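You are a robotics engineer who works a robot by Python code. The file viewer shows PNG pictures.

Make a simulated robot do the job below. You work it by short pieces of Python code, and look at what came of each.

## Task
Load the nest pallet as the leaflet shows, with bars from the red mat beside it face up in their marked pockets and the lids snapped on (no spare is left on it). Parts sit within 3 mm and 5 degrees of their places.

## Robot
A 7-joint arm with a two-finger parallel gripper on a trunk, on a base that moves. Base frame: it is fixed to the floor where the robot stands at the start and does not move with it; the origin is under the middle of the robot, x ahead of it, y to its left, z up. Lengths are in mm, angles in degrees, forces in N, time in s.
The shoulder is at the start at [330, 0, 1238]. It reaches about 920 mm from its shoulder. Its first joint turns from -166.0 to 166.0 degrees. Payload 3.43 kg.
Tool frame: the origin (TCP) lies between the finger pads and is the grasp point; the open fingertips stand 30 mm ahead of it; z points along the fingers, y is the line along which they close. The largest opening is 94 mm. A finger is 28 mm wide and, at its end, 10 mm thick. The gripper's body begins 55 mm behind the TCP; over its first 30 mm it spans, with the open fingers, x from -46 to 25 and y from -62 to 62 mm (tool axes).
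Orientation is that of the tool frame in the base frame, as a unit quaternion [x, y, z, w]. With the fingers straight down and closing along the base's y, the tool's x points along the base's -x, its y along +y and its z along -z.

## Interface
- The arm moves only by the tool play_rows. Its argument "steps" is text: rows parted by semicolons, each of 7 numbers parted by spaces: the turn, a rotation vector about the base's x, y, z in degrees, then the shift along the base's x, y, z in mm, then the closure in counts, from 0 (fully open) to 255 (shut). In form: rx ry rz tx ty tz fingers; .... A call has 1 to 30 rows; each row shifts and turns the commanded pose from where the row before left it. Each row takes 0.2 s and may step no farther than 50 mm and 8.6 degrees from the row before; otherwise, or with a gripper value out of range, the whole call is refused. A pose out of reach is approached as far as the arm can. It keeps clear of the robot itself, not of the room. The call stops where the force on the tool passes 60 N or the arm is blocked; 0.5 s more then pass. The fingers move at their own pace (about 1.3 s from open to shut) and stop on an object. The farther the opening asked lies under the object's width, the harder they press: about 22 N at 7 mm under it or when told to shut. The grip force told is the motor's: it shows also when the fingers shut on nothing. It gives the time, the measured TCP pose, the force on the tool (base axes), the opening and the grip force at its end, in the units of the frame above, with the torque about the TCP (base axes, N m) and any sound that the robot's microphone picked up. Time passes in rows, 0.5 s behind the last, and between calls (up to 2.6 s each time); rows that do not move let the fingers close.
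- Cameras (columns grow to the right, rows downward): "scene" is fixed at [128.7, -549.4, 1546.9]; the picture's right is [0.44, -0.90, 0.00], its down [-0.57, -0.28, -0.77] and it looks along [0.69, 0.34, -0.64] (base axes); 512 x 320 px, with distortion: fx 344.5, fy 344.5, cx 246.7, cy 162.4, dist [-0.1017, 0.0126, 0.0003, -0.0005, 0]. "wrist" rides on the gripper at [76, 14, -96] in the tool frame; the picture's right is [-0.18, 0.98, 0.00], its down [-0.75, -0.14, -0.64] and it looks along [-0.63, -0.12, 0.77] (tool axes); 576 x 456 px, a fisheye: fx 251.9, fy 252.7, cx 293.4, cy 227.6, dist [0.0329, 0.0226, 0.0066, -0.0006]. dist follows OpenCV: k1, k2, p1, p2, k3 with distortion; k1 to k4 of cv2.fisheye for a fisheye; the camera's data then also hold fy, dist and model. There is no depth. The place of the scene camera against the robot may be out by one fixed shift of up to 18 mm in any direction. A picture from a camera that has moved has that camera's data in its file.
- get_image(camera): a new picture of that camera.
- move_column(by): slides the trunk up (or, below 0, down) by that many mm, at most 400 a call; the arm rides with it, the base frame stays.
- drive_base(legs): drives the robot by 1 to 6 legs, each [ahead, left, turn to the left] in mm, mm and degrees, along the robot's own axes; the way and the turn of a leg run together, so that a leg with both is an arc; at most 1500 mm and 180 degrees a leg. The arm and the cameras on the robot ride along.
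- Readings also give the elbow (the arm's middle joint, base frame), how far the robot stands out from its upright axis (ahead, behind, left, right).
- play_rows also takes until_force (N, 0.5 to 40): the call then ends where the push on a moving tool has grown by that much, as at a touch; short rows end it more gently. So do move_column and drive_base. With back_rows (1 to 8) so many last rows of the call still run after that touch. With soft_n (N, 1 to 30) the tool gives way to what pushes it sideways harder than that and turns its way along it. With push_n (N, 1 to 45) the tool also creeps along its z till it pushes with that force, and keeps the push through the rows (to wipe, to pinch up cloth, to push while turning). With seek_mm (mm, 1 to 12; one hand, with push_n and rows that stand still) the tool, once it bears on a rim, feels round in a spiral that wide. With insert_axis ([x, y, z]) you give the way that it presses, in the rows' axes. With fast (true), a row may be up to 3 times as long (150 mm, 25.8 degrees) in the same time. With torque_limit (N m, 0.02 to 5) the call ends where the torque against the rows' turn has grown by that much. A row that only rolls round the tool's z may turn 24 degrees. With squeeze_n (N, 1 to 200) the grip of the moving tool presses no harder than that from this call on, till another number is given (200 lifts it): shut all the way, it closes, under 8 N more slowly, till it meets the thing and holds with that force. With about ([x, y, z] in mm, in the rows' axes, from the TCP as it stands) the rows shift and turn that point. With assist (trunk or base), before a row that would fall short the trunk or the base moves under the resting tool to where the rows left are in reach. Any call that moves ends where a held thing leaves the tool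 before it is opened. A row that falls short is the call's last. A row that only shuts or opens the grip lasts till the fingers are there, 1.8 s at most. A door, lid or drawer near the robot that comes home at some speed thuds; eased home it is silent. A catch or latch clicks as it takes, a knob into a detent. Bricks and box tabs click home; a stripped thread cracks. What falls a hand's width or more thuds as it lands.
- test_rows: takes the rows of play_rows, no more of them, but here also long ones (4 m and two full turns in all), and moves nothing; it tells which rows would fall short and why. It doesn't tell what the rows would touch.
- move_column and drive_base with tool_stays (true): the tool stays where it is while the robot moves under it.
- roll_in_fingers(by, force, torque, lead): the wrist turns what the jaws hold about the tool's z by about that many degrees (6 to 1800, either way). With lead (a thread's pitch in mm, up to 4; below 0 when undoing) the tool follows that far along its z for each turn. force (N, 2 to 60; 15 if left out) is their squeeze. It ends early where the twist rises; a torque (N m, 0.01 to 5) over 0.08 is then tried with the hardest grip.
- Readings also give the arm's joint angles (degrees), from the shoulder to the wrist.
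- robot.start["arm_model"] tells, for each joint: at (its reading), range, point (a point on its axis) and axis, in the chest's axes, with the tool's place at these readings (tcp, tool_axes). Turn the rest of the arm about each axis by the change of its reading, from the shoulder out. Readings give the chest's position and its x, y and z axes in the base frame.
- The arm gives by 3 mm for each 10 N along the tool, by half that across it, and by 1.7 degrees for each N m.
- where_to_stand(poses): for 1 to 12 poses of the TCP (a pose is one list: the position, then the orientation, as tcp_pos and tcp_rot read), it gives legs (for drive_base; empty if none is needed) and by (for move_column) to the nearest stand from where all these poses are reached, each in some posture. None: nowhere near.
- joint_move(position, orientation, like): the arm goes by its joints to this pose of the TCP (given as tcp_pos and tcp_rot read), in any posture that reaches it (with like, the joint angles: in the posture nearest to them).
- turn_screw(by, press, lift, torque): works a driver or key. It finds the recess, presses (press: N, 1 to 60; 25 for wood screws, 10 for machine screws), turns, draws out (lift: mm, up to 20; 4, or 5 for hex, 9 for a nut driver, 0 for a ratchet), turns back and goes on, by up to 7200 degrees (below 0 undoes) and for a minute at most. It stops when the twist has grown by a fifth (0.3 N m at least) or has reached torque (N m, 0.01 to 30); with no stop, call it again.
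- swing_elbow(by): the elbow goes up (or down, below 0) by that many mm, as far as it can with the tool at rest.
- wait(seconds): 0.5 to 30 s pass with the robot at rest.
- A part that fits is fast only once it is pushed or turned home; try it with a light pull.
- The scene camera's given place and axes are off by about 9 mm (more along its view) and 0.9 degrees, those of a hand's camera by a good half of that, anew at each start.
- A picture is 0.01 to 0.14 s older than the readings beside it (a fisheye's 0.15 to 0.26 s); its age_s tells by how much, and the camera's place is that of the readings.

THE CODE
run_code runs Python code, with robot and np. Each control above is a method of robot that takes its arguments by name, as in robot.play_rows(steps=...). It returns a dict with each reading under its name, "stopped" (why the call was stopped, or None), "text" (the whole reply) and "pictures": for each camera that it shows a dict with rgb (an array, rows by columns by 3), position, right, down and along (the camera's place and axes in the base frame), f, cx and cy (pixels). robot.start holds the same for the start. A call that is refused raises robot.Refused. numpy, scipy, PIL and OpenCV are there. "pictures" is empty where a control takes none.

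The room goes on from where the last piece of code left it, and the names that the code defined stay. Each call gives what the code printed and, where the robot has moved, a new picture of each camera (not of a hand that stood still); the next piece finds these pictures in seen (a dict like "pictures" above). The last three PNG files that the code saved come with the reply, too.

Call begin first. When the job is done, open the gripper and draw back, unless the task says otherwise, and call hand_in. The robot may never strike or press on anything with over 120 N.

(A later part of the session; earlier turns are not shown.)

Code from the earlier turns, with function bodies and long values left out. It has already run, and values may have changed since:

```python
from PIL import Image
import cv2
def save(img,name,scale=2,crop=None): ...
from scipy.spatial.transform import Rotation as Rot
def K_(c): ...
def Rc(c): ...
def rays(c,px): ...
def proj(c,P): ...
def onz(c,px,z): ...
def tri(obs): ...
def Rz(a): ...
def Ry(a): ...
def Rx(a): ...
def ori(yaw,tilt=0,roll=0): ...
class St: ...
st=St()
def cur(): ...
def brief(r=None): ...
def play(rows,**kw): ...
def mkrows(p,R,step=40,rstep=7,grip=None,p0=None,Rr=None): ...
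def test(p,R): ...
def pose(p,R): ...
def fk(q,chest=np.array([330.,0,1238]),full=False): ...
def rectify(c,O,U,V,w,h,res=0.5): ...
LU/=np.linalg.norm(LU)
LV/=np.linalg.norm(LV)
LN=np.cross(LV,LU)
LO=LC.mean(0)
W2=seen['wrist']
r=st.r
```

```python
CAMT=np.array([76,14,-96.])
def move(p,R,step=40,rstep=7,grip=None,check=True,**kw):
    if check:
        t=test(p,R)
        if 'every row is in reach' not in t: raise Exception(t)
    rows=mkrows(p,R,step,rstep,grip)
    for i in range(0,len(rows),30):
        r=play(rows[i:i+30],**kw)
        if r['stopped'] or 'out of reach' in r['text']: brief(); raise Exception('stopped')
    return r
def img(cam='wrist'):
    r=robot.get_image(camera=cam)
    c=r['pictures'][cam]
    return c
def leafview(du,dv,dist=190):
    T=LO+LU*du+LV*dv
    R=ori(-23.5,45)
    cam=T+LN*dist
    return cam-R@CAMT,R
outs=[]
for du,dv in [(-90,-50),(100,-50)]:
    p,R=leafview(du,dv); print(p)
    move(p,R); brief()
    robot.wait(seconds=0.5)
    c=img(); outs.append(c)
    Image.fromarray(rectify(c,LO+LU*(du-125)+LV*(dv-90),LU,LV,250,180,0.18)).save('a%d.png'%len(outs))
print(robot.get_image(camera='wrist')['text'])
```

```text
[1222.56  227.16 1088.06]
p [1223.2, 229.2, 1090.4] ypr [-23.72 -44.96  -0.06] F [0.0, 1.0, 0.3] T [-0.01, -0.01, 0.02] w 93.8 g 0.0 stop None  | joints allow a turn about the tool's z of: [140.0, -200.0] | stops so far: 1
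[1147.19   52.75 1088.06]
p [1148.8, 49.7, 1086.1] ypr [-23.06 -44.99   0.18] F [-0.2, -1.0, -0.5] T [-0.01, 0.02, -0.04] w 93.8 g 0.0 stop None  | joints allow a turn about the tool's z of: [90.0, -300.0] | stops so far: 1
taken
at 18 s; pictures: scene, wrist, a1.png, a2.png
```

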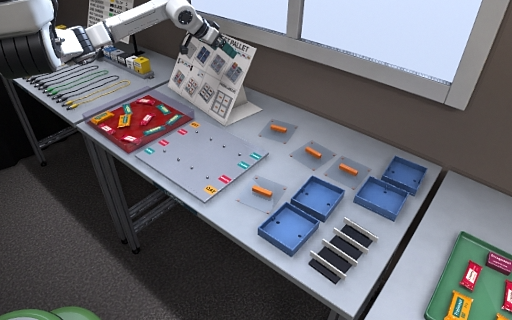

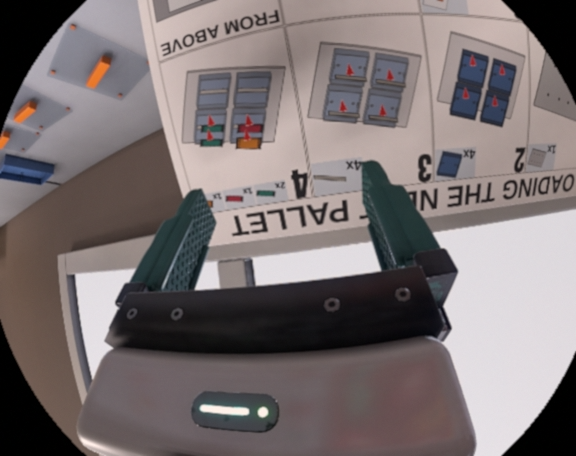

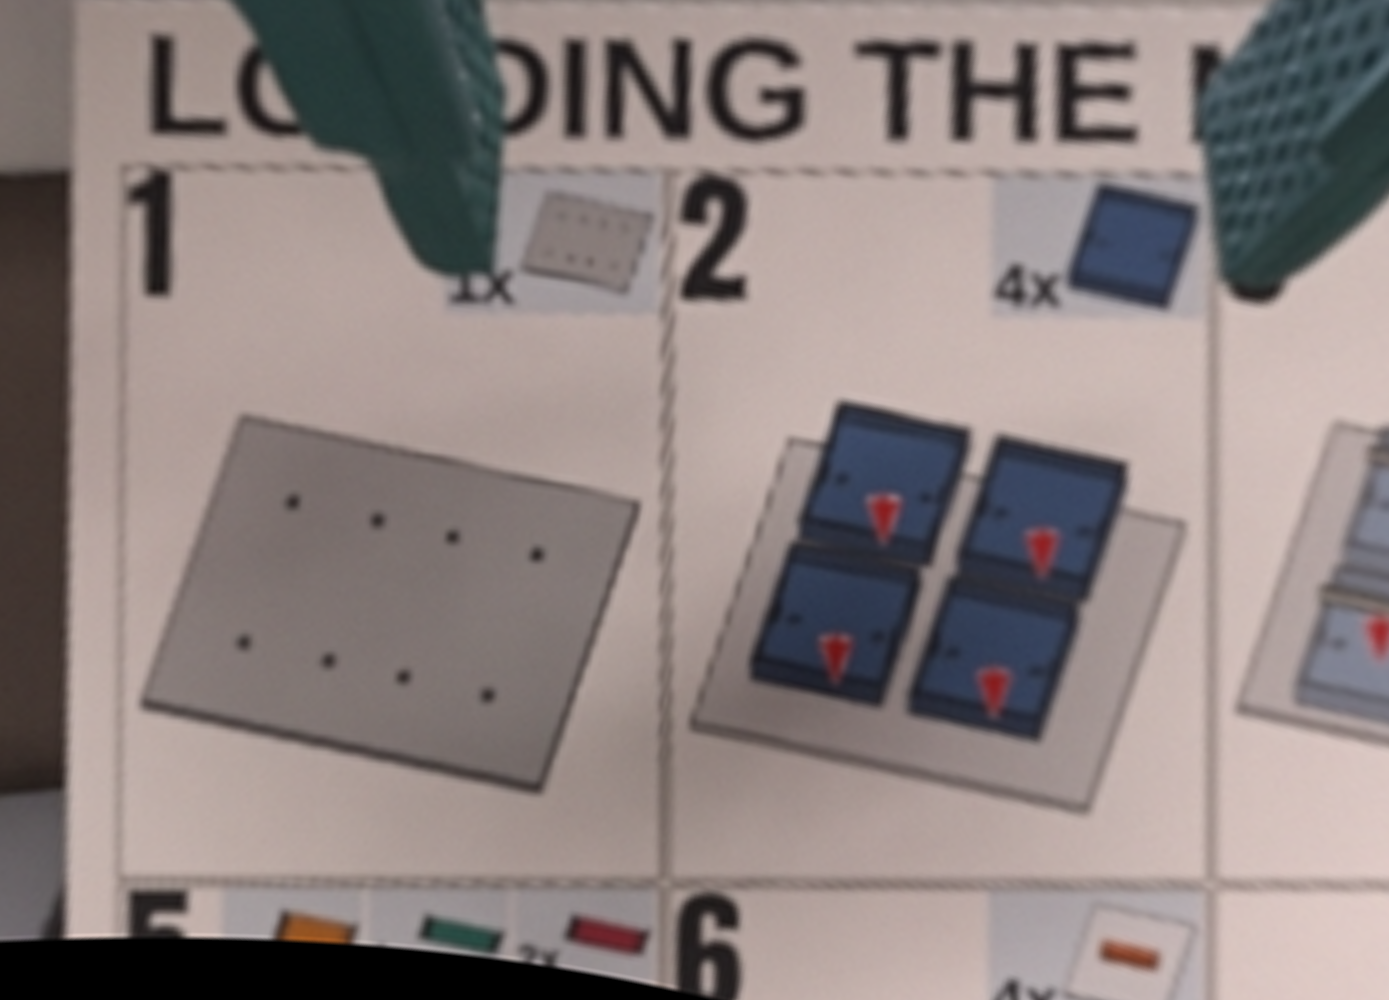

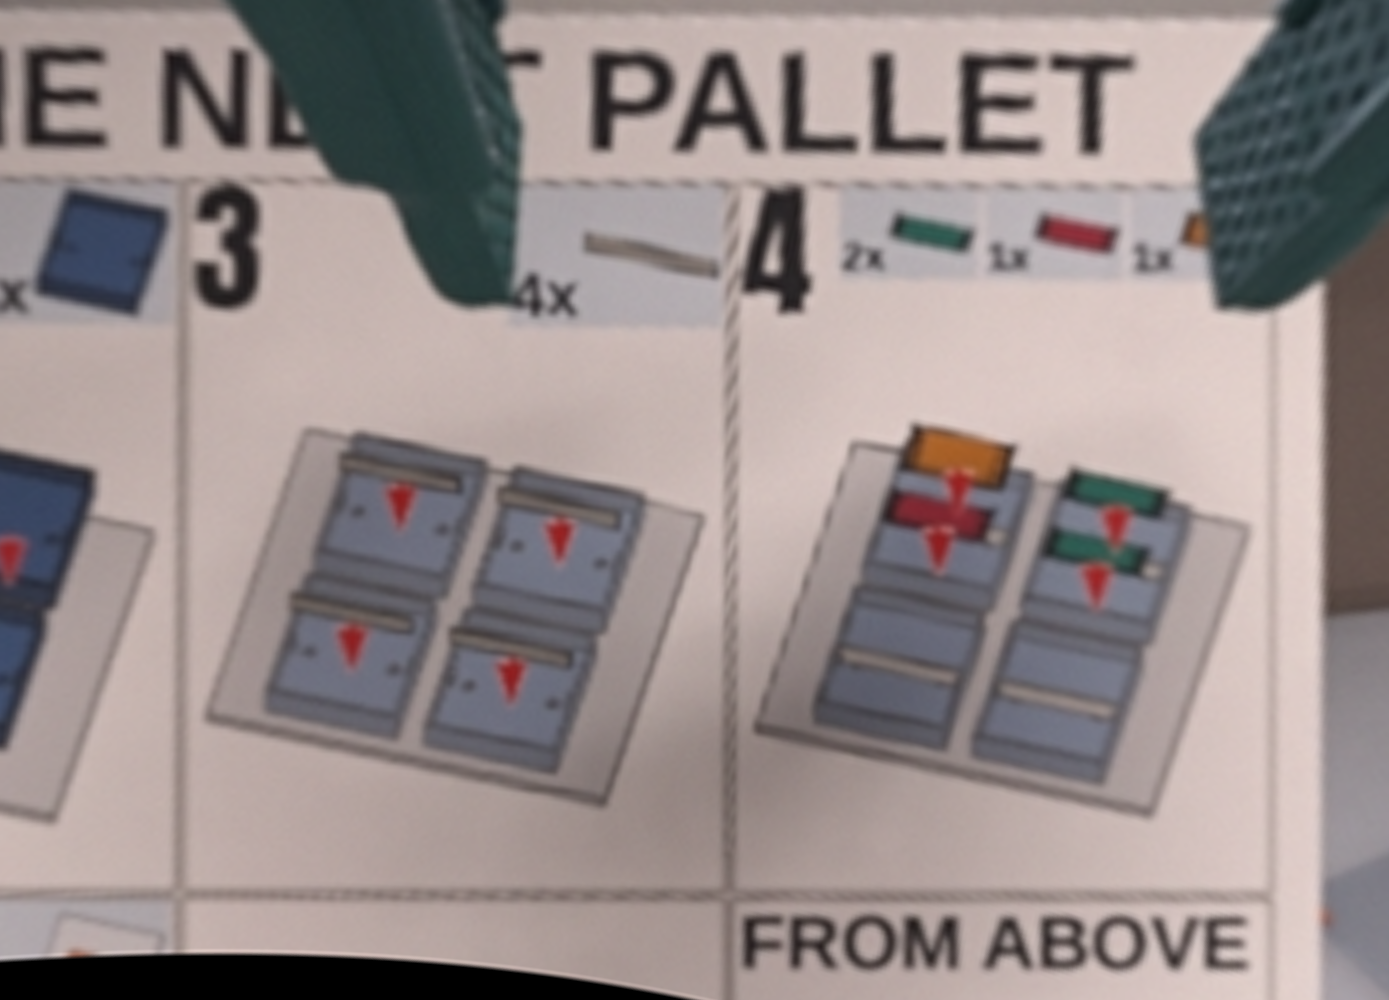

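```python
outs=[]
for du,dv in [(100,65),(-90,65)]:
    p,R=leafview(du,dv,200); print(p)
    move(p,R); brief()
    robot.wait(seconds=0.5)
    c=img(); outs.append(c)
    Image.fromarray(rectify(c,LO+LU*(du-125)+LV*(dv-90),LU,LV,250,180,0.18)).save('a%d.png'%len(outs))
```

```text
[1087.32   78.62  992.82]
p [1088.9, 80.0, 995.1] ypr [-23.64 -45.05   0.06] F [0.5, 0.4, -0.1] T [0.0, -0.04, -0.04] w 93.8 g 0.1 stop None  | joints allow a turn about the tool's z of: [90.0, -190.0] | stops so far: 1
[1162.69  253.04  992.82]
p [1159.1, 255.0, 993.1] ypr [-23.59 -45.    -0.35] F [-0.6, -0.2, -0.2] T [-0.04, -0.01, -0.04] w 93.8 g 0.0 stop None  | joints allow a turn about the tool's z of: [140.0, -210.0] | stops so far: 1
at 22 s; pictures: scene, wrist, a1.png, a2.png
```

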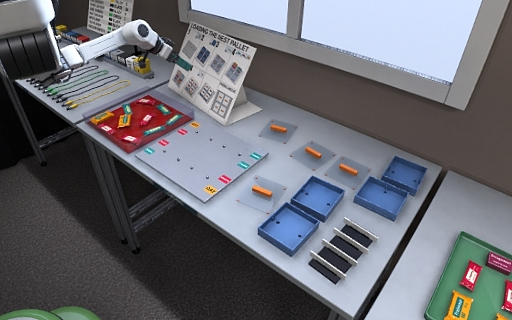

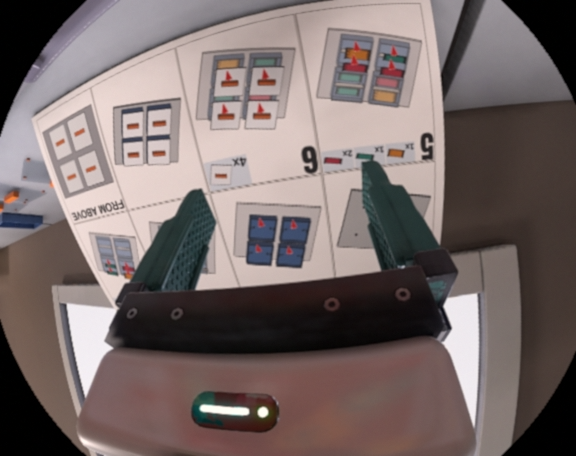

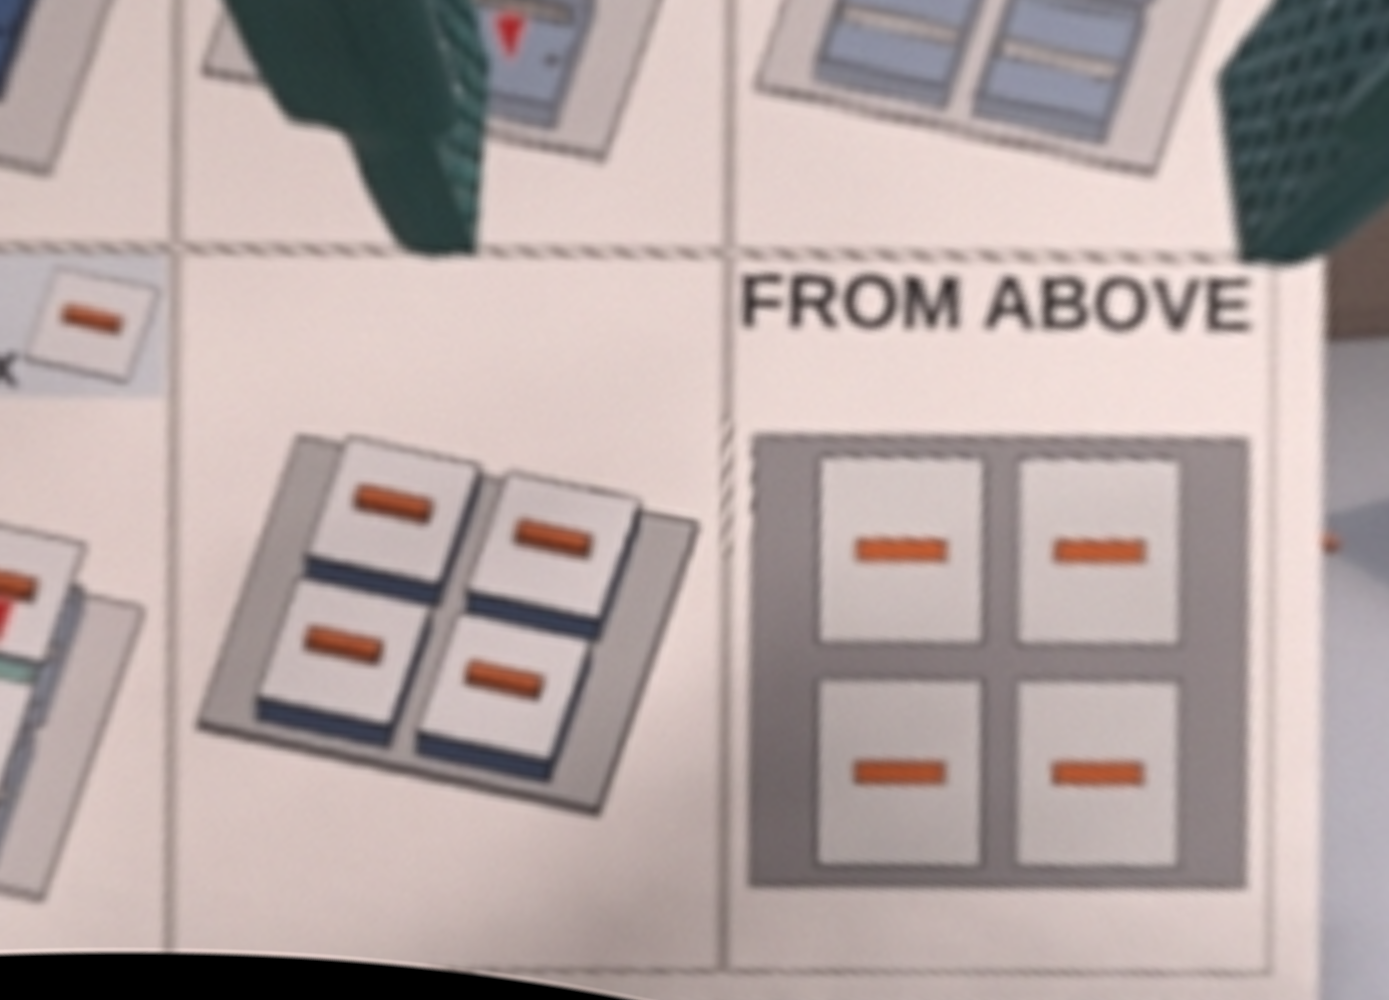

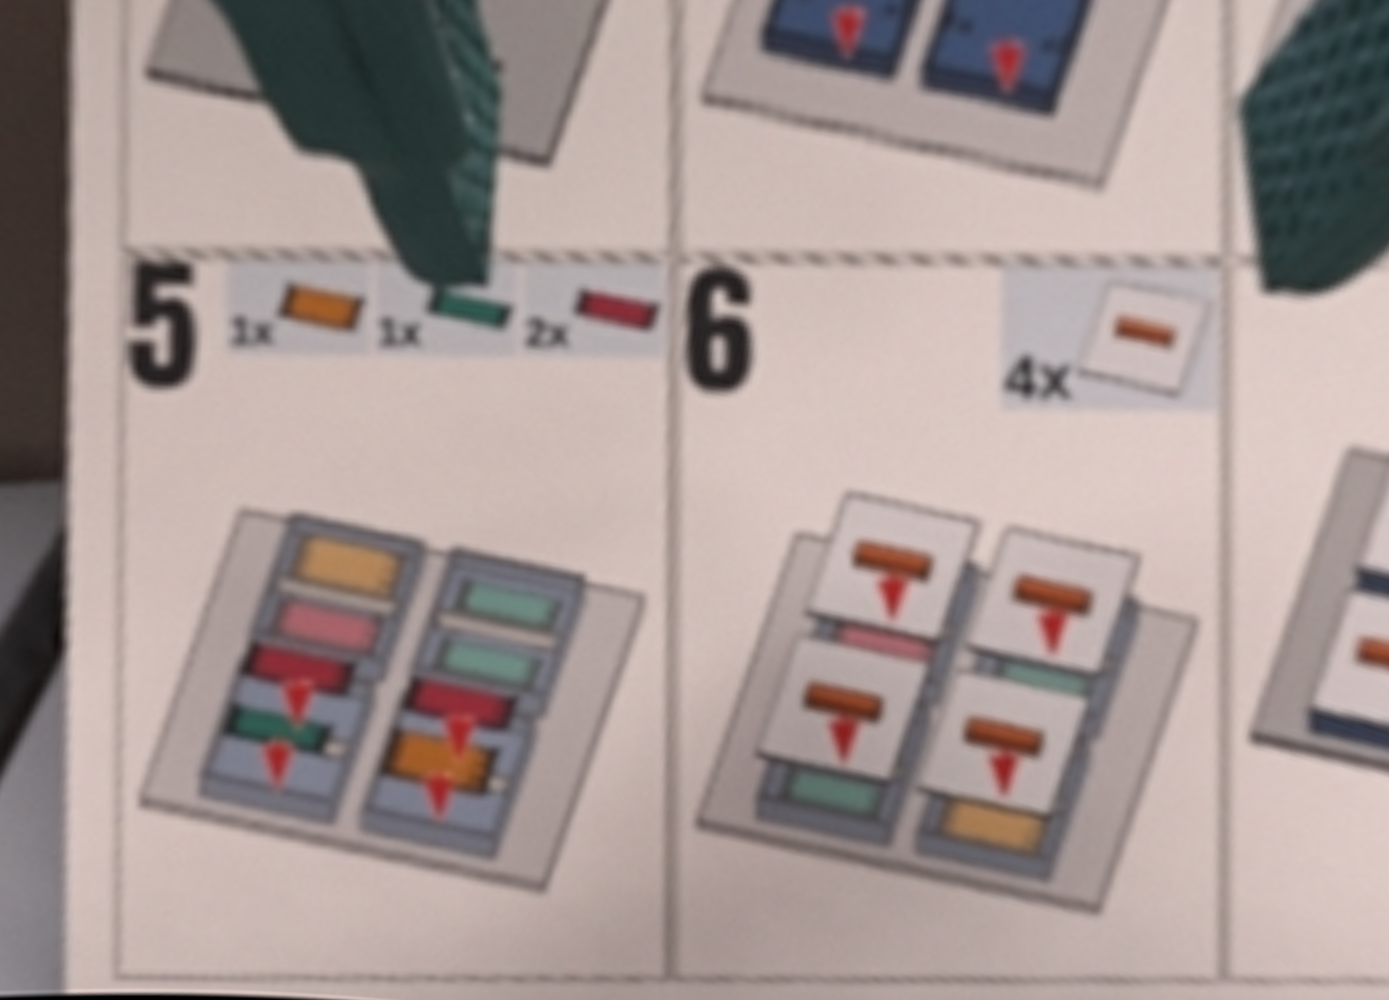

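```python
YAW0=-14.0
TU=Rz(YAW0)[:,0]; TV=Rz(YAW0)[:,1]
def uv(u,v,z): return TU*u+TV*v+np.array([0,0,z])
def touv(P):
    P=np.asarray(P,float); return np.stack([P@TU,P@TV,P[...,2]],-1)
VIEWS=[]
def snap(wait=0.6):
    if wait: st.r=robot.wait(seconds=wait)
    c=dict(img()); p,R=cur(); c['p']=p; c['R']=R; c['q']=st.r['joint angles']; c['chest']=st.r['chest position']; c['chax']=st.r['chest axes']; c['w']=st.r['gripper_width']
    c['pos0']=c['position'].copy(); c['R0']=Rc(c).copy()
    VIEWS.append(c); c['id']=len(VIEWS)-1
    return c
move([1050,240,1050],ori(-20,35)); 
move(uv(790,200,1020),ori(-14,0)); brief(); print(st.r['joint angles'])
c=snap()
print(c['R'].T@(c['position']-c['p']), c['R'].T@Rc(c))
def top(c,u0,v0,w,h,z,res=0.3):
    # picture centred on (u0,v0): up = +u, left = +v
    return rectify(c,uv(u0+h/2,v0+w/2,z),-TV,-TU,w,h,res)
Image.fromarray(top(c,840,190,400,340,842)).save('a.png')
```

```text
p [812.9, 7.3, 1020.7] ypr [-14.14   0.03   0.23] F [-0.4, -0.7, -0.6] T [-0.01, 0.0, -0.03] w 93.8 g 0.1 stop None  | joints allow a turn about the tool's z of: [110.0, -110.0] | stops so far: 1
[-60.5, 72.9, 92.5, 124.6, -74.5, -97.8, -63.6]
[ 76.01  13.4  -98.75] [[-0.18 -0.75 -0.63]
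 [ 0.98 -0.14 -0.12]
 [ 0.   -0.64  0.77]]
at 26 s; pictures: scene, wrist, a.png
```

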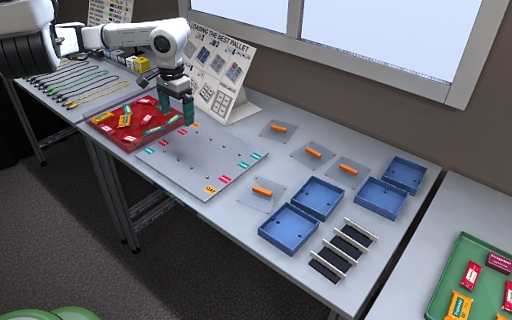

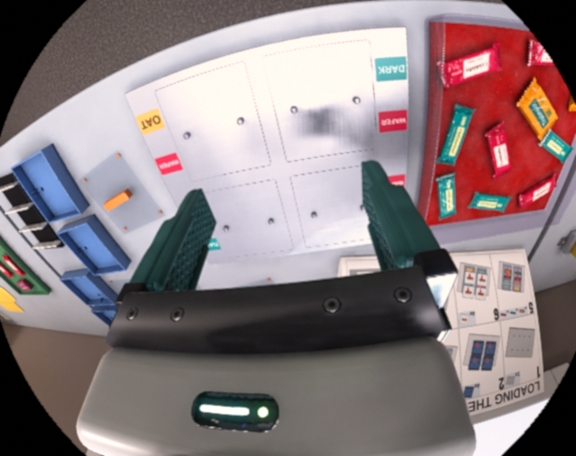

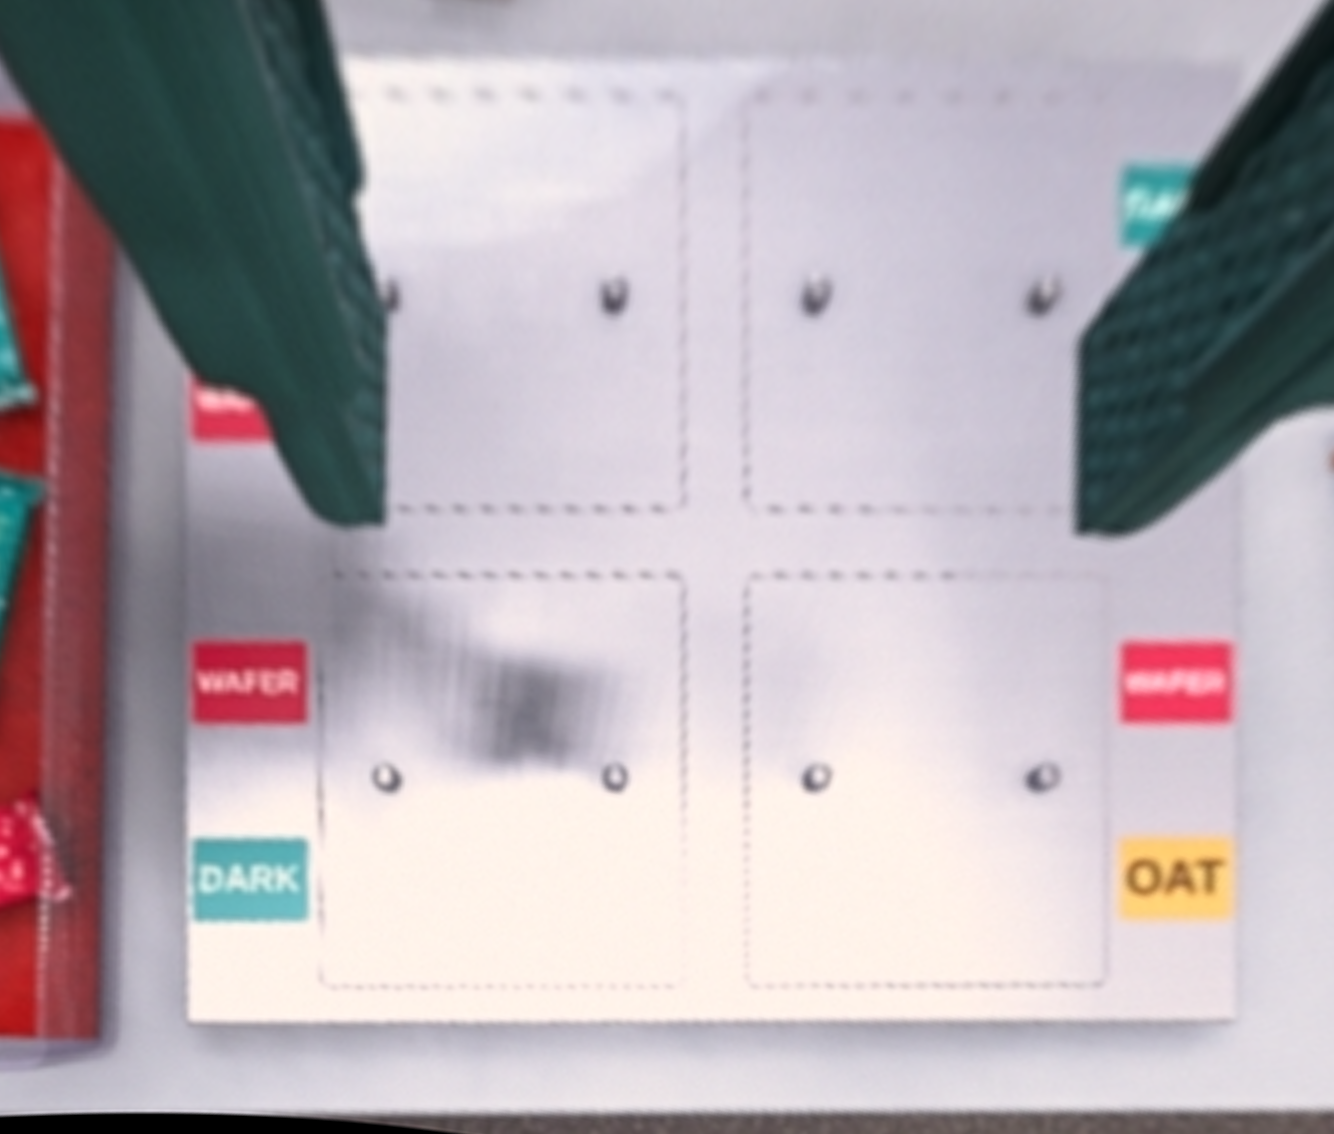

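```python
plan=[(860,200,1020,0,0,0),(900,200,1000,0,0,0),(860,280,980,35,0,0),(860,250,1000,70,0,0),(880,130,980,-35,0,0),(850,120,1010,-70,0,0),
      (850,200,960,0,20,0),(860,300,940,0,10,0),(860,90,940,0,10,0),(780,90,930,0,0,0),(780,300,930,0,0,0),(860,200,1000,0,10,20),(860,200,1000,0,10,-20),(900,200,1080,0,10,0)]
for u,v,z,y,t,ro in plan:
    try:
        move(uv(u,v,z),ori(YAW0+y,t,ro)); c=snap()
        print(c['id'],touv(c['p']),c['q'],c['R'].T@(c['position']-c['p']))
    except Exception as e: print('skip',u,v,z,y,t,ro,e)
def mosaic(ims,n=4):
    while len(ims)%n: ims=ims+[np.zeros_like(ims[0])]
    return np.vstack([np.hstack(ims[i:i+n]) for i in range(0,len(ims),n)])
Image.fromarray(mosaic([top(c,840,190,400,340,842,1.0) for c in VIEWS])).save('a.png')
```

```text
1 [ 863.22  201.83 1021.6 ] [-54.4, 73.9, 89.6, 110.3, -75.0, -96.0, -55.6] [ 77.02  12.96 -95.86]
2 [896.63 197.58 999.3 ] [-51.0, 73.3, 90.5, 102.4, -73.7, -93.3, -51.0] [ 75.77  14.12 -96.16]
3 [860.84 277.91 979.4 ] [-66.2, 68.7, 91.5, 108.5, -69.3, -95.2, -77.2] [ 77.87  14.52 -97.14]
4 [ 858.78  251.01 1001.  ] [-62.3, 68.5, 88.4, 110.3, -70.2, -98.6, -116.4] [ 78.4   13.31 -95.3 ]
5 [880.58 126.39 980.7 ] [-42.2, 75.6, 95.7, 103.1, -74.8, -87.5, -27.3] [ 76.42  13.07 -96.86]
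6 [ 849.34  122.72 1011.5 ] [-42.8, 79.8, 96.4, 110.1, -78.0, -87.3, 1.1] [ 76.01  14.53 -94.26]
7 [850.75 198.1  957.6 ] [-62.8, 67.0, 98.7, 123.9, -48.8, -86.1, -61.5] [ 75.36  14.47 -97.97]
8 [859.66 299.98 941.6 ] [-72.7, 70.9, 100.5, 112.4, -61.2, -80.8, -42.5] [ 75.54  14.87 -97.65]
9 [861.3   88.81 940.2 ] [-41.0, 63.7, 93.9, 110.0, -54.6, -91.6, -68.8] [ 76.29  14.06 -95.89]
10 [782.36  92.11 926.9 ] [-44.5, 60.0, 98.3, 116.1, -59.7, -96.1, -72.5] [ 75.25  13.62 -96.3 ]
11 [777.86 300.3  932.5 ] [-78.2, 71.5, 105.9, 119.5, -66.3, -86.0, -45.0] [ 76.85  13.84 -97.8 ]
12 [ 858.63  195.01 1000.  ] [-43.1, 82.3, 100.3, 114.3, -63.5, -100.5, -73.7] [ 75.08  15.41 -96.88]
13 [859.55 203.7  999.3 ] [-69.2, 70.1, 95.6, 114.7, -76.8, -72.3, -43.7] [ 75.89  14.54 -97.06]
14 [ 902.79  197.27 1076.2 ] [-52.8, 84.4, 87.5, 110.9, -77.0, -89.1, -57.8] [ 75.65  15.68 -98.38]
at 56 s; pictures: scene, wrist, a.png
```

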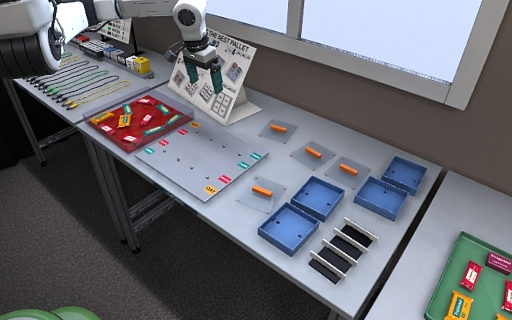

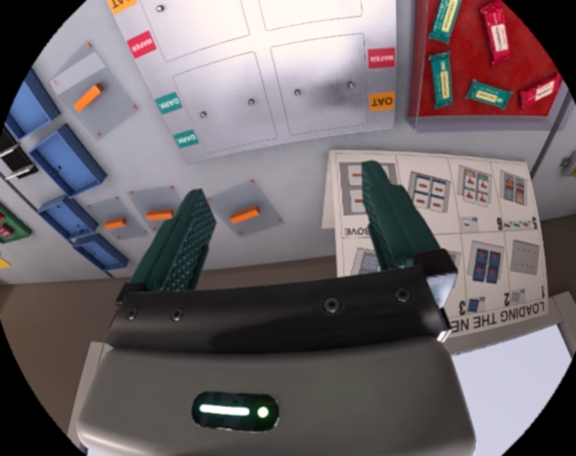

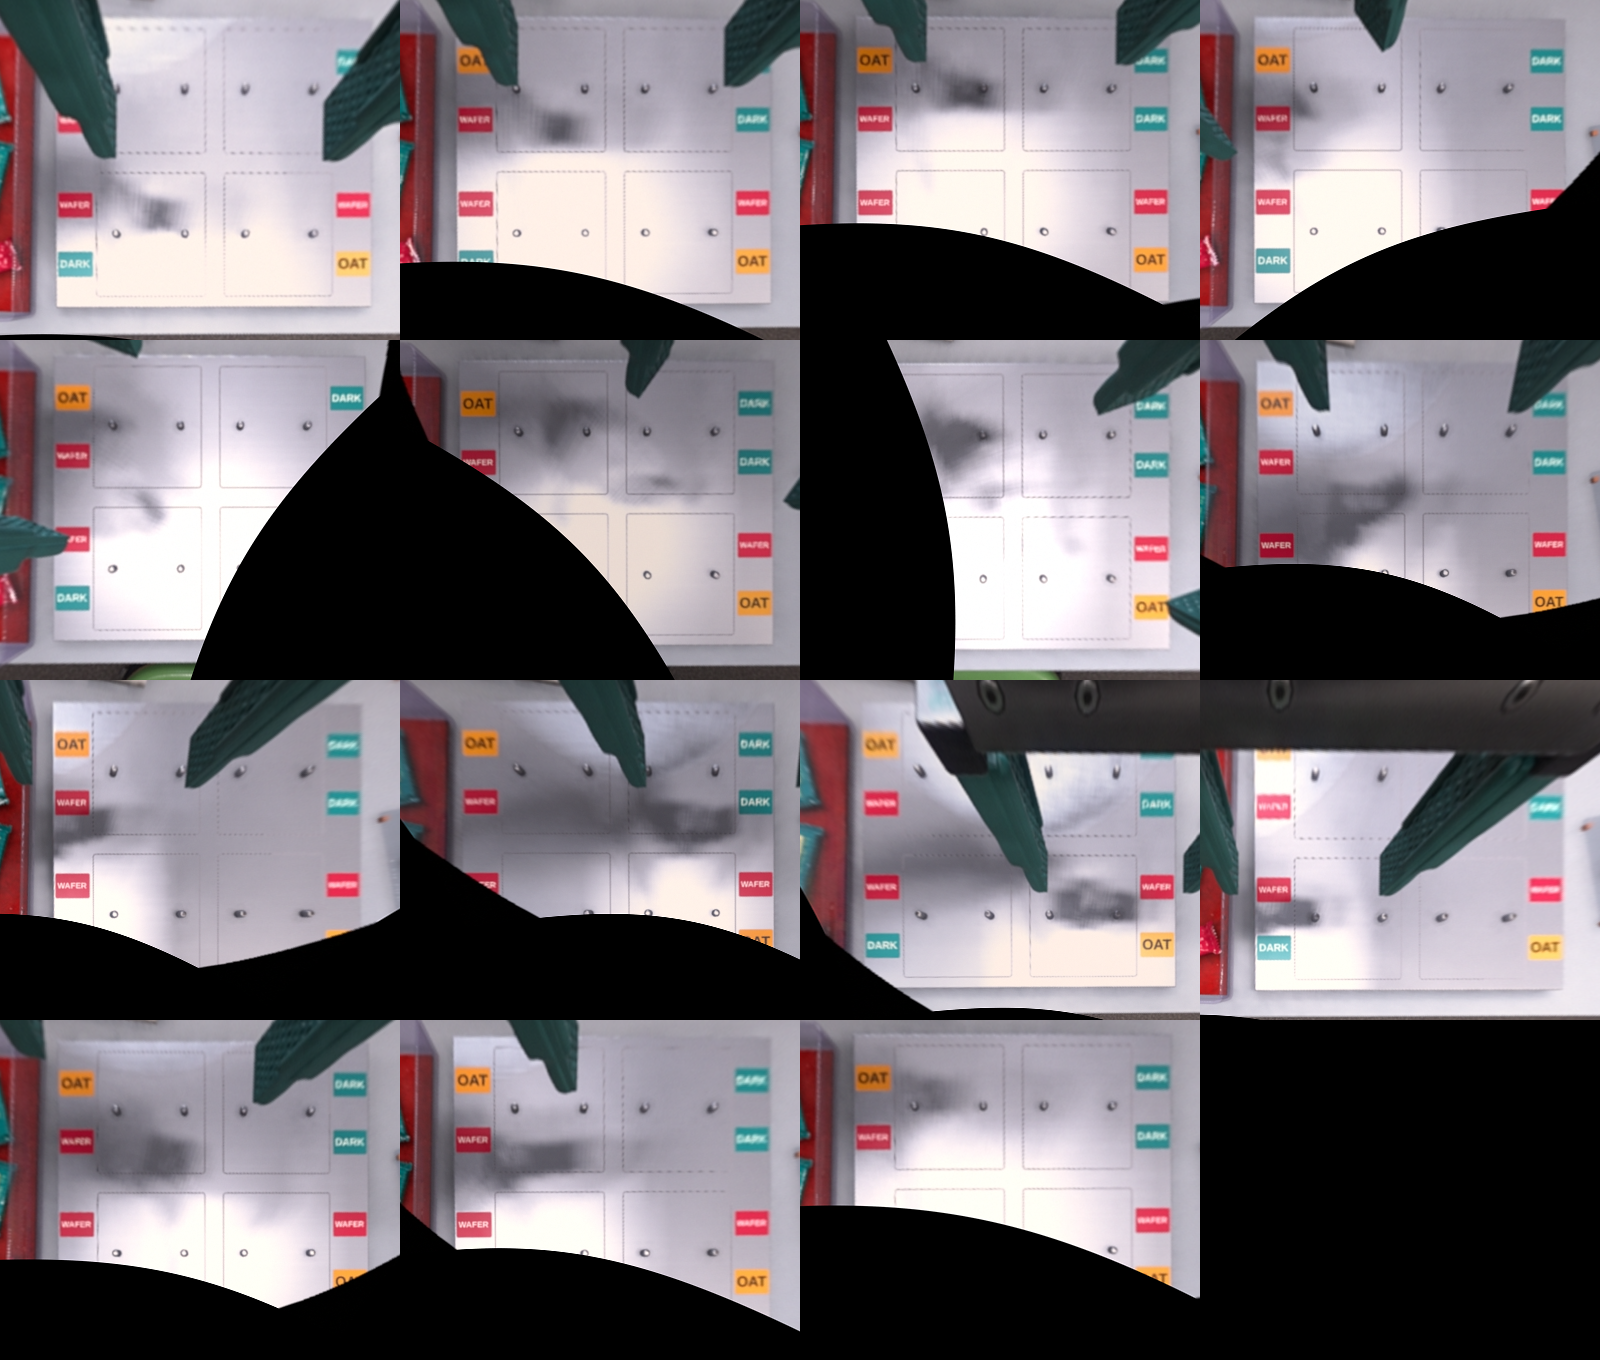

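```python
from scipy.optimize import least_squares
from scipy import ndimage as ndi
gm=np.zeros((456,576),np.uint8)
cv2.fillPoly(gm,[np.array([(200,185),(186,190),(172,215),(160,220),(125,280),(112,290),(70,420),(70,456),(485,456),(460,320),(462,268),(445,245),(408,182),(394,178),(380,157),(358,157),(358,210),(376,270),(200,287),(220,225),(207,190)],np.int32)],1)
yy,xx=np.mgrid[:456,:576]
gm[np.hypot(xx-293.4,yy-227.6)>288]=1
gm[:3]=1
GM=gm
LAB={}
for i,uu in enumerate([949,890,805,746]):
    LAB['L%d'%i]=(uu,315); LAB['R%d'%i]=(uu,38)
def findlabel(c,u0,v0,z,mask=GM):
    res=0.25; W=56;H=46
    im=top(c,u0,v0,W,H,z,res).astype(np.float32)
    m=top(dict(c,rgb=mask*255),u0,v0,W,H,z,res)>128
    ok=top(dict(c,rgb=np.full(mask.shape,255,np.uint8)),u0,v0,W,H,z,res)>200
    m|=~ok
    ch=im.max(2)-im.min(2); ch=cv2.GaussianBlur(ch,(0,0),1.5); ch[m]=0
    cen=ch[int(H/res/2-40):int(H/res/2+40),int(W/res/2-60):int(W/res/2+60)]
    hi=np.percentile(cen,80)
    if hi<35: return None
    lo=np.median(np.r_[ch[:8].ravel(),ch[-8:].ravel()])
    b=ndi.binary_fill_holes(ndi.binary_closing(ch>(hi+lo)/2,iterations=4))
    l,n=ndi.label(b)
    if n==0: return None
    k=np.argmax(np.bincount(l.ravel())[1:])+1; b=l==k
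    if (ndi.binary_dilation(b,iterations=4)&m).any(): return None
    ys,xs=np.nonzero(b)
    cols=np.nonzero(b.sum(0)>0.3*b.sum(0).max())[0]; rws=np.nonzero(b.sum(1)>0.5*b.sum(1).max())[0]
    w=(cols[-1]-cols[0]+1)*res; h=(rws[-1]-rws[0]+1)*res
    if not(31<w<37 and 22<h<27): return None
    x=(cols[-1]+cols[0])/2*res; y=(rws[-1]+rws[0])/2*res
    P=uv(u0+H/2-y,v0+W/2-x,z)
    return proj(c,P)[0],touv(P),w,h
OBS=[]
for c in VIEWS:
    s=''
    for k,(u0,v0) in LAB.items():
        f=findlabel(c,u0,v0,842)
        if f: OBS.append((c['id'],k,f[0])); s+=' %s(%.1f,%.1f)'%(k,f[1][0],f[1][1])
    print(c['id'],s)
print(np.mean([c['R'].T@(c['pos0']-c['p']) for c in VIEWS],0))
RCT=Rot.from_matrix([c['R'].T@c['R0'] for c in VIEWS]); print(RCT.mean().as_matrix(), (RCT*RCT.mean().inv()).as_rotvec(degrees=True).std(0))
```

```text
0  L2(805.4,315.2) R2(805.4,37.1) L3(746.2,315.1) R3(746.6,37.4)
1  L1(890.6,315.1) R1(890.9,37.5) L2(806.4,314.5) R2(807.5,37.8) R3(749.2,37.8)
2  L0(950.2,315.8) L1(891.4,315.5) R1(891.5,39.5) L2(807.8,315.1) R2(808.6,39.7) R3(750.8,39.7)
3  L0(950.5,317.6) R0(949.2,43.5) L1(891.8,317.4) R1(891.5,43.5) L2(808.4,317.5) L3(749.6,317.5)
4  L0(952.9,317.6) L1(894.5,317.6) L3(752.3,318.1)
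5  L0(946.6,312.4) R0(947.0,35.2) R1(888.4,35.4) R2(805.3,35.8) R3(747.2,35.9)
6  R1(885.4,39.0) R2(801.6,39.0)
7  L0(946.6,314.8) L1(888.2,314.4) R1(887.9,41.1) L2(804.9,313.8) R2(805.9,41.1)
8  L0(946.0,318.4) R0(944.8,46.9) L1(887.7,318.1) R1(887.2,47.0) L2(804.6,317.9) R2(805.5,47.5)
9  L0(947.2,310.1) R0(946.1,34.9) L1(888.6,309.8) R1(888.4,34.5) R2(806.1,34.6)
10  L0(945.5,309.6) L1(886.9,309.1) R1(885.9,33.5) L2(803.2,308.2) R2(803.4,33.3) R3(745.8,33.2)
11  L1(883.5,316.8) L2(800.6,316.5) L3(742.6,316.4) R3(743.0,45.1)
12  L0(947.0,313.9) R0(945.9,40.4) L1(888.9,313.9) R1(888.2,40.4) L2(805.9,313.7) R2(806.1,40.4)
13  L0(950.1,317.6) R0(950.0,38.3) L1(890.5,317.1) R1(891.0,38.4) R2(807.2,38.5) R3(748.7,38.5)
14  L0(952.5,317.2) R0(953.0,37.8) L1(893.0,317.0) R1(894.0,37.6) R2(810.1,37.6)
[ 76.23  14.16 -96.82]
[[-0.18 -0.75 -0.63]
 [ 0.98 -0.14 -0.12]
 [ 0.   -0.64  0.77]] [0.05 0.06 0.07]
at 56 s; pictures: none, as the robot has not moved
```

```python
RCT0=RCT.mean().as_matrix(); CT0=np.array([76.2,14.1,-96.5])
def toolpose(c):
    # mean of the two independent readings of the tool's pose
    R2=c['R0']@RCT0.T
    R=Rot.from_matrix([c['R'],R2]).mean().as_matrix()
    p=0.5*(c['p']+c['pos0']-R@CT0)
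    return p,R
def setcam(c,p,R,ct,rct,fs=1.0):
    d=dict(c); d['position']=p+R@ct; M=R@rct
    d['right'],d['down'],d['along']=M[:,0],M[:,1],M[:,2]; d['f']=251.9*fs; d['fy']=252.7*fs
    return d
def labpos(k,g):
    u0,v0,z,yaw,a,b1,b2=g
    i=int(k[1]); du=[b2,b1,-b1,-b2][i]; dv=a if k[0]=='L' else -a
    return uv(u0,v0,z)+Rz(YAW0+yaw)@np.array([du,dv,0])
ids=sorted(set(o[0] for o in OBS))
def resid(x,freef=False,verbose=False):
    ct=CT0+x[:3]; rct=Rot.from_rotvec(x[3:6],degrees=True).as_matrix()@RCT0; g=x[6:13]; fs=1+x[13]
    out=[]; pr=[x[:3]/6,x[3:6]/0.8,[x[13]/(0.01 if freef else 1e-5)]]
    cams={}
    for n,i in enumerate(ids):
        p,R=TP[i]; e=x[14+6*n:20+6*n]
        cams[i]=setcam(VIEWS[i],p+e[:3],Rot.from_rotvec(e[3:],degrees=True).as_matrix()@R,ct,rct,fs)
        pr+= [e[:3]/0.6,e[3:]/0.06]
    for i,k,px in OBS: out.append((proj(cams[i],labpos(k,g))[0]-px)/0.2)
    if verbose: print('px rms',np.sqrt(np.mean(np.square(out)))*0.2)
    return np.concatenate(out+pr)
TP={i:toolpose(VIEWS[i]) for i in ids}
x0=np.zeros(14+6*len(ids)); x0[6:13]=[847.5,176.5,842,0,138,42,101]
for ff in (False,True):
    s=least_squares(resid,x0,args=(ff,)); resid(s.x,ff,True)
    cov=np.linalg.inv(s.jac.T@s.jac)
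    print(s.x[:14],s.x[13]); print(np.sqrt(np.diag(cov))[:14]); print(s.x[14:].reshape(-1,6).std(0), s.cost*2,len(s.fun)-len(s.x))
    if not ff: sol=s.x.copy()
print(sol[14:].reshape(-1,6))
```

```text
px rms 0.08345920776877422
[  0.93   7.95  -2.15   0.47   0.33  -0.26 848.62 180.57 834.03   0.43 143.71  43.34 104.08  -0.  ] -7.892117138964833e-08
[0.45 0.42 1.01 0.04 0.05 0.11 0.39 0.37 1.05 0.11 0.29 0.1  0.22 0.  ]
[0.36 0.35 0.3  0.02 0.02 0.03] 49.19020572207457 141
px rms 0.08051416439997869
[  0.39   7.79  -1.69   0.46   0.33  -0.26 848.66 180.56 834.18   0.42 143.71  43.31 104.02  -0.  ] -0.002425778269070493
[0.59 0.43 1.07 0.04 0.05 0.11 0.39 0.37 1.06 0.11 0.29 0.1  0.22 0.  ]
[0.34 0.34 0.32 0.02 0.02 0.03] 47.27202093558364 141
[[-0.77 -0.25 -0.03 -0.02  0.03  0.03]
 [-0.45 -0.03 -0.52  0.01  0.02 -0.06]
 [-0.03 -0.54  0.03 -0.02  0.    0.  ]
 [ 0.06 -0.13 -0.05 -0.02 -0.02 -0.01]
 [ 0.32  0.39 -0.17  0.   -0.03  0.04]
 [ 0.23  0.83  0.05  0.02 -0.01  0.04]
 [ 0.34 -0.36 -0.17 -0.01 -0.02 -0.  ]
 [-0.53 -0.29  0.71 -0.01 -0.   -0.01]
 [ 0.19  0.03 -0.27 -0.01  0.01  0.04]
 [ 0.22 -0.32 -0.06 -0.01  0.    0.03]
 [-0.04  0.2  -0.35  0.01 -0.01 -0.04]
 [ 0.44 -0.05  0.25  0.02 -0.03 -0.  ]
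 [ 0.18  0.03  0.48  0.   -0.02  0.02]
 [ 0.3  -0.01 -0.08  0.01 -0.01 -0.03]
 [-0.45  0.5   0.19  0.03  0.02 -0.03]]
at 56 s; pictures: none, as the robot has not moved
```

```python
CT=CT0+sol[:3]; RCTc=Rot.from_rotvec(sol[3:6],degrees=True).as_matrix()@RCT0; PG=sol[6:13].copy()
def cal(c):
    p,R=toolpose(c); d=setcam(c,p,R,CT,RCTc); d['tp']=p; d['tR']=R; return d
CV={}
for n,i in enumerate(ids):
    p,R=TP[i]; e=sol[14+6*n:20+6*n]
    CV[i]=setcam(VIEWS[i],p+e[:3],Rot.from_rotvec(e[3:],degrees=True).as_matrix()@R,CT,RCTc)
def look(wait=0.6):
    c=cal(snap(wait)); CV[c['id']]=c; return c
from PIL import ImageDraw
def topgrid(c,u0,v0,w,h,z,res=0.25,g=20):
    im=Image.fromarray(top(c,u0,v0,w,h,z,res)); d=ImageDraw.Draw(im)
    for v in np.arange(np.ceil((v0-w/2)/g)*g,v0+w/2,g):
        x=(v0+w/2-v)/res; d.line([(x,0),(x,8)],fill=(255,255,0)); d.text((x+2,8),'%d'%v,fill=(255,255,0))
        for u in np.arange(np.ceil((u0-h/2)/g)*g,u0+h/2,g):
            y=(u0+h/2-u)/res; d.line([(x-2,y),(x+2,y)],fill=(0,255,0)); d.line([(x,y-2),(x,y+2)],fill=(0,255,0))
    for u in np.arange(np.ceil((u0-h/2)/g)*g,u0+h/2,g):
        y=(u0+h/2-u)/res; d.line([(0,y),(8,y)],fill=(255,255,0)); d.text((10,y-5),'%d'%u,fill=(255,255,0))
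    return im
move(uv(880,530,1020),ori(YAW0,0)); cA=look()
move(uv(820,530,990),ori(YAW0,0)); cB=look()
topgrid(cA,850,530,380,360,842,0.3).save('a1.png'); topgrid(cB,850,530,380,360,842,0.3).save('a2.png')
topgrid(CV[11],777,250,160,140,834,0.15).save('a3.png')
```

```text
at 61 s; pictures: scene, wrist, a1.png, a2.png, a3.png
```

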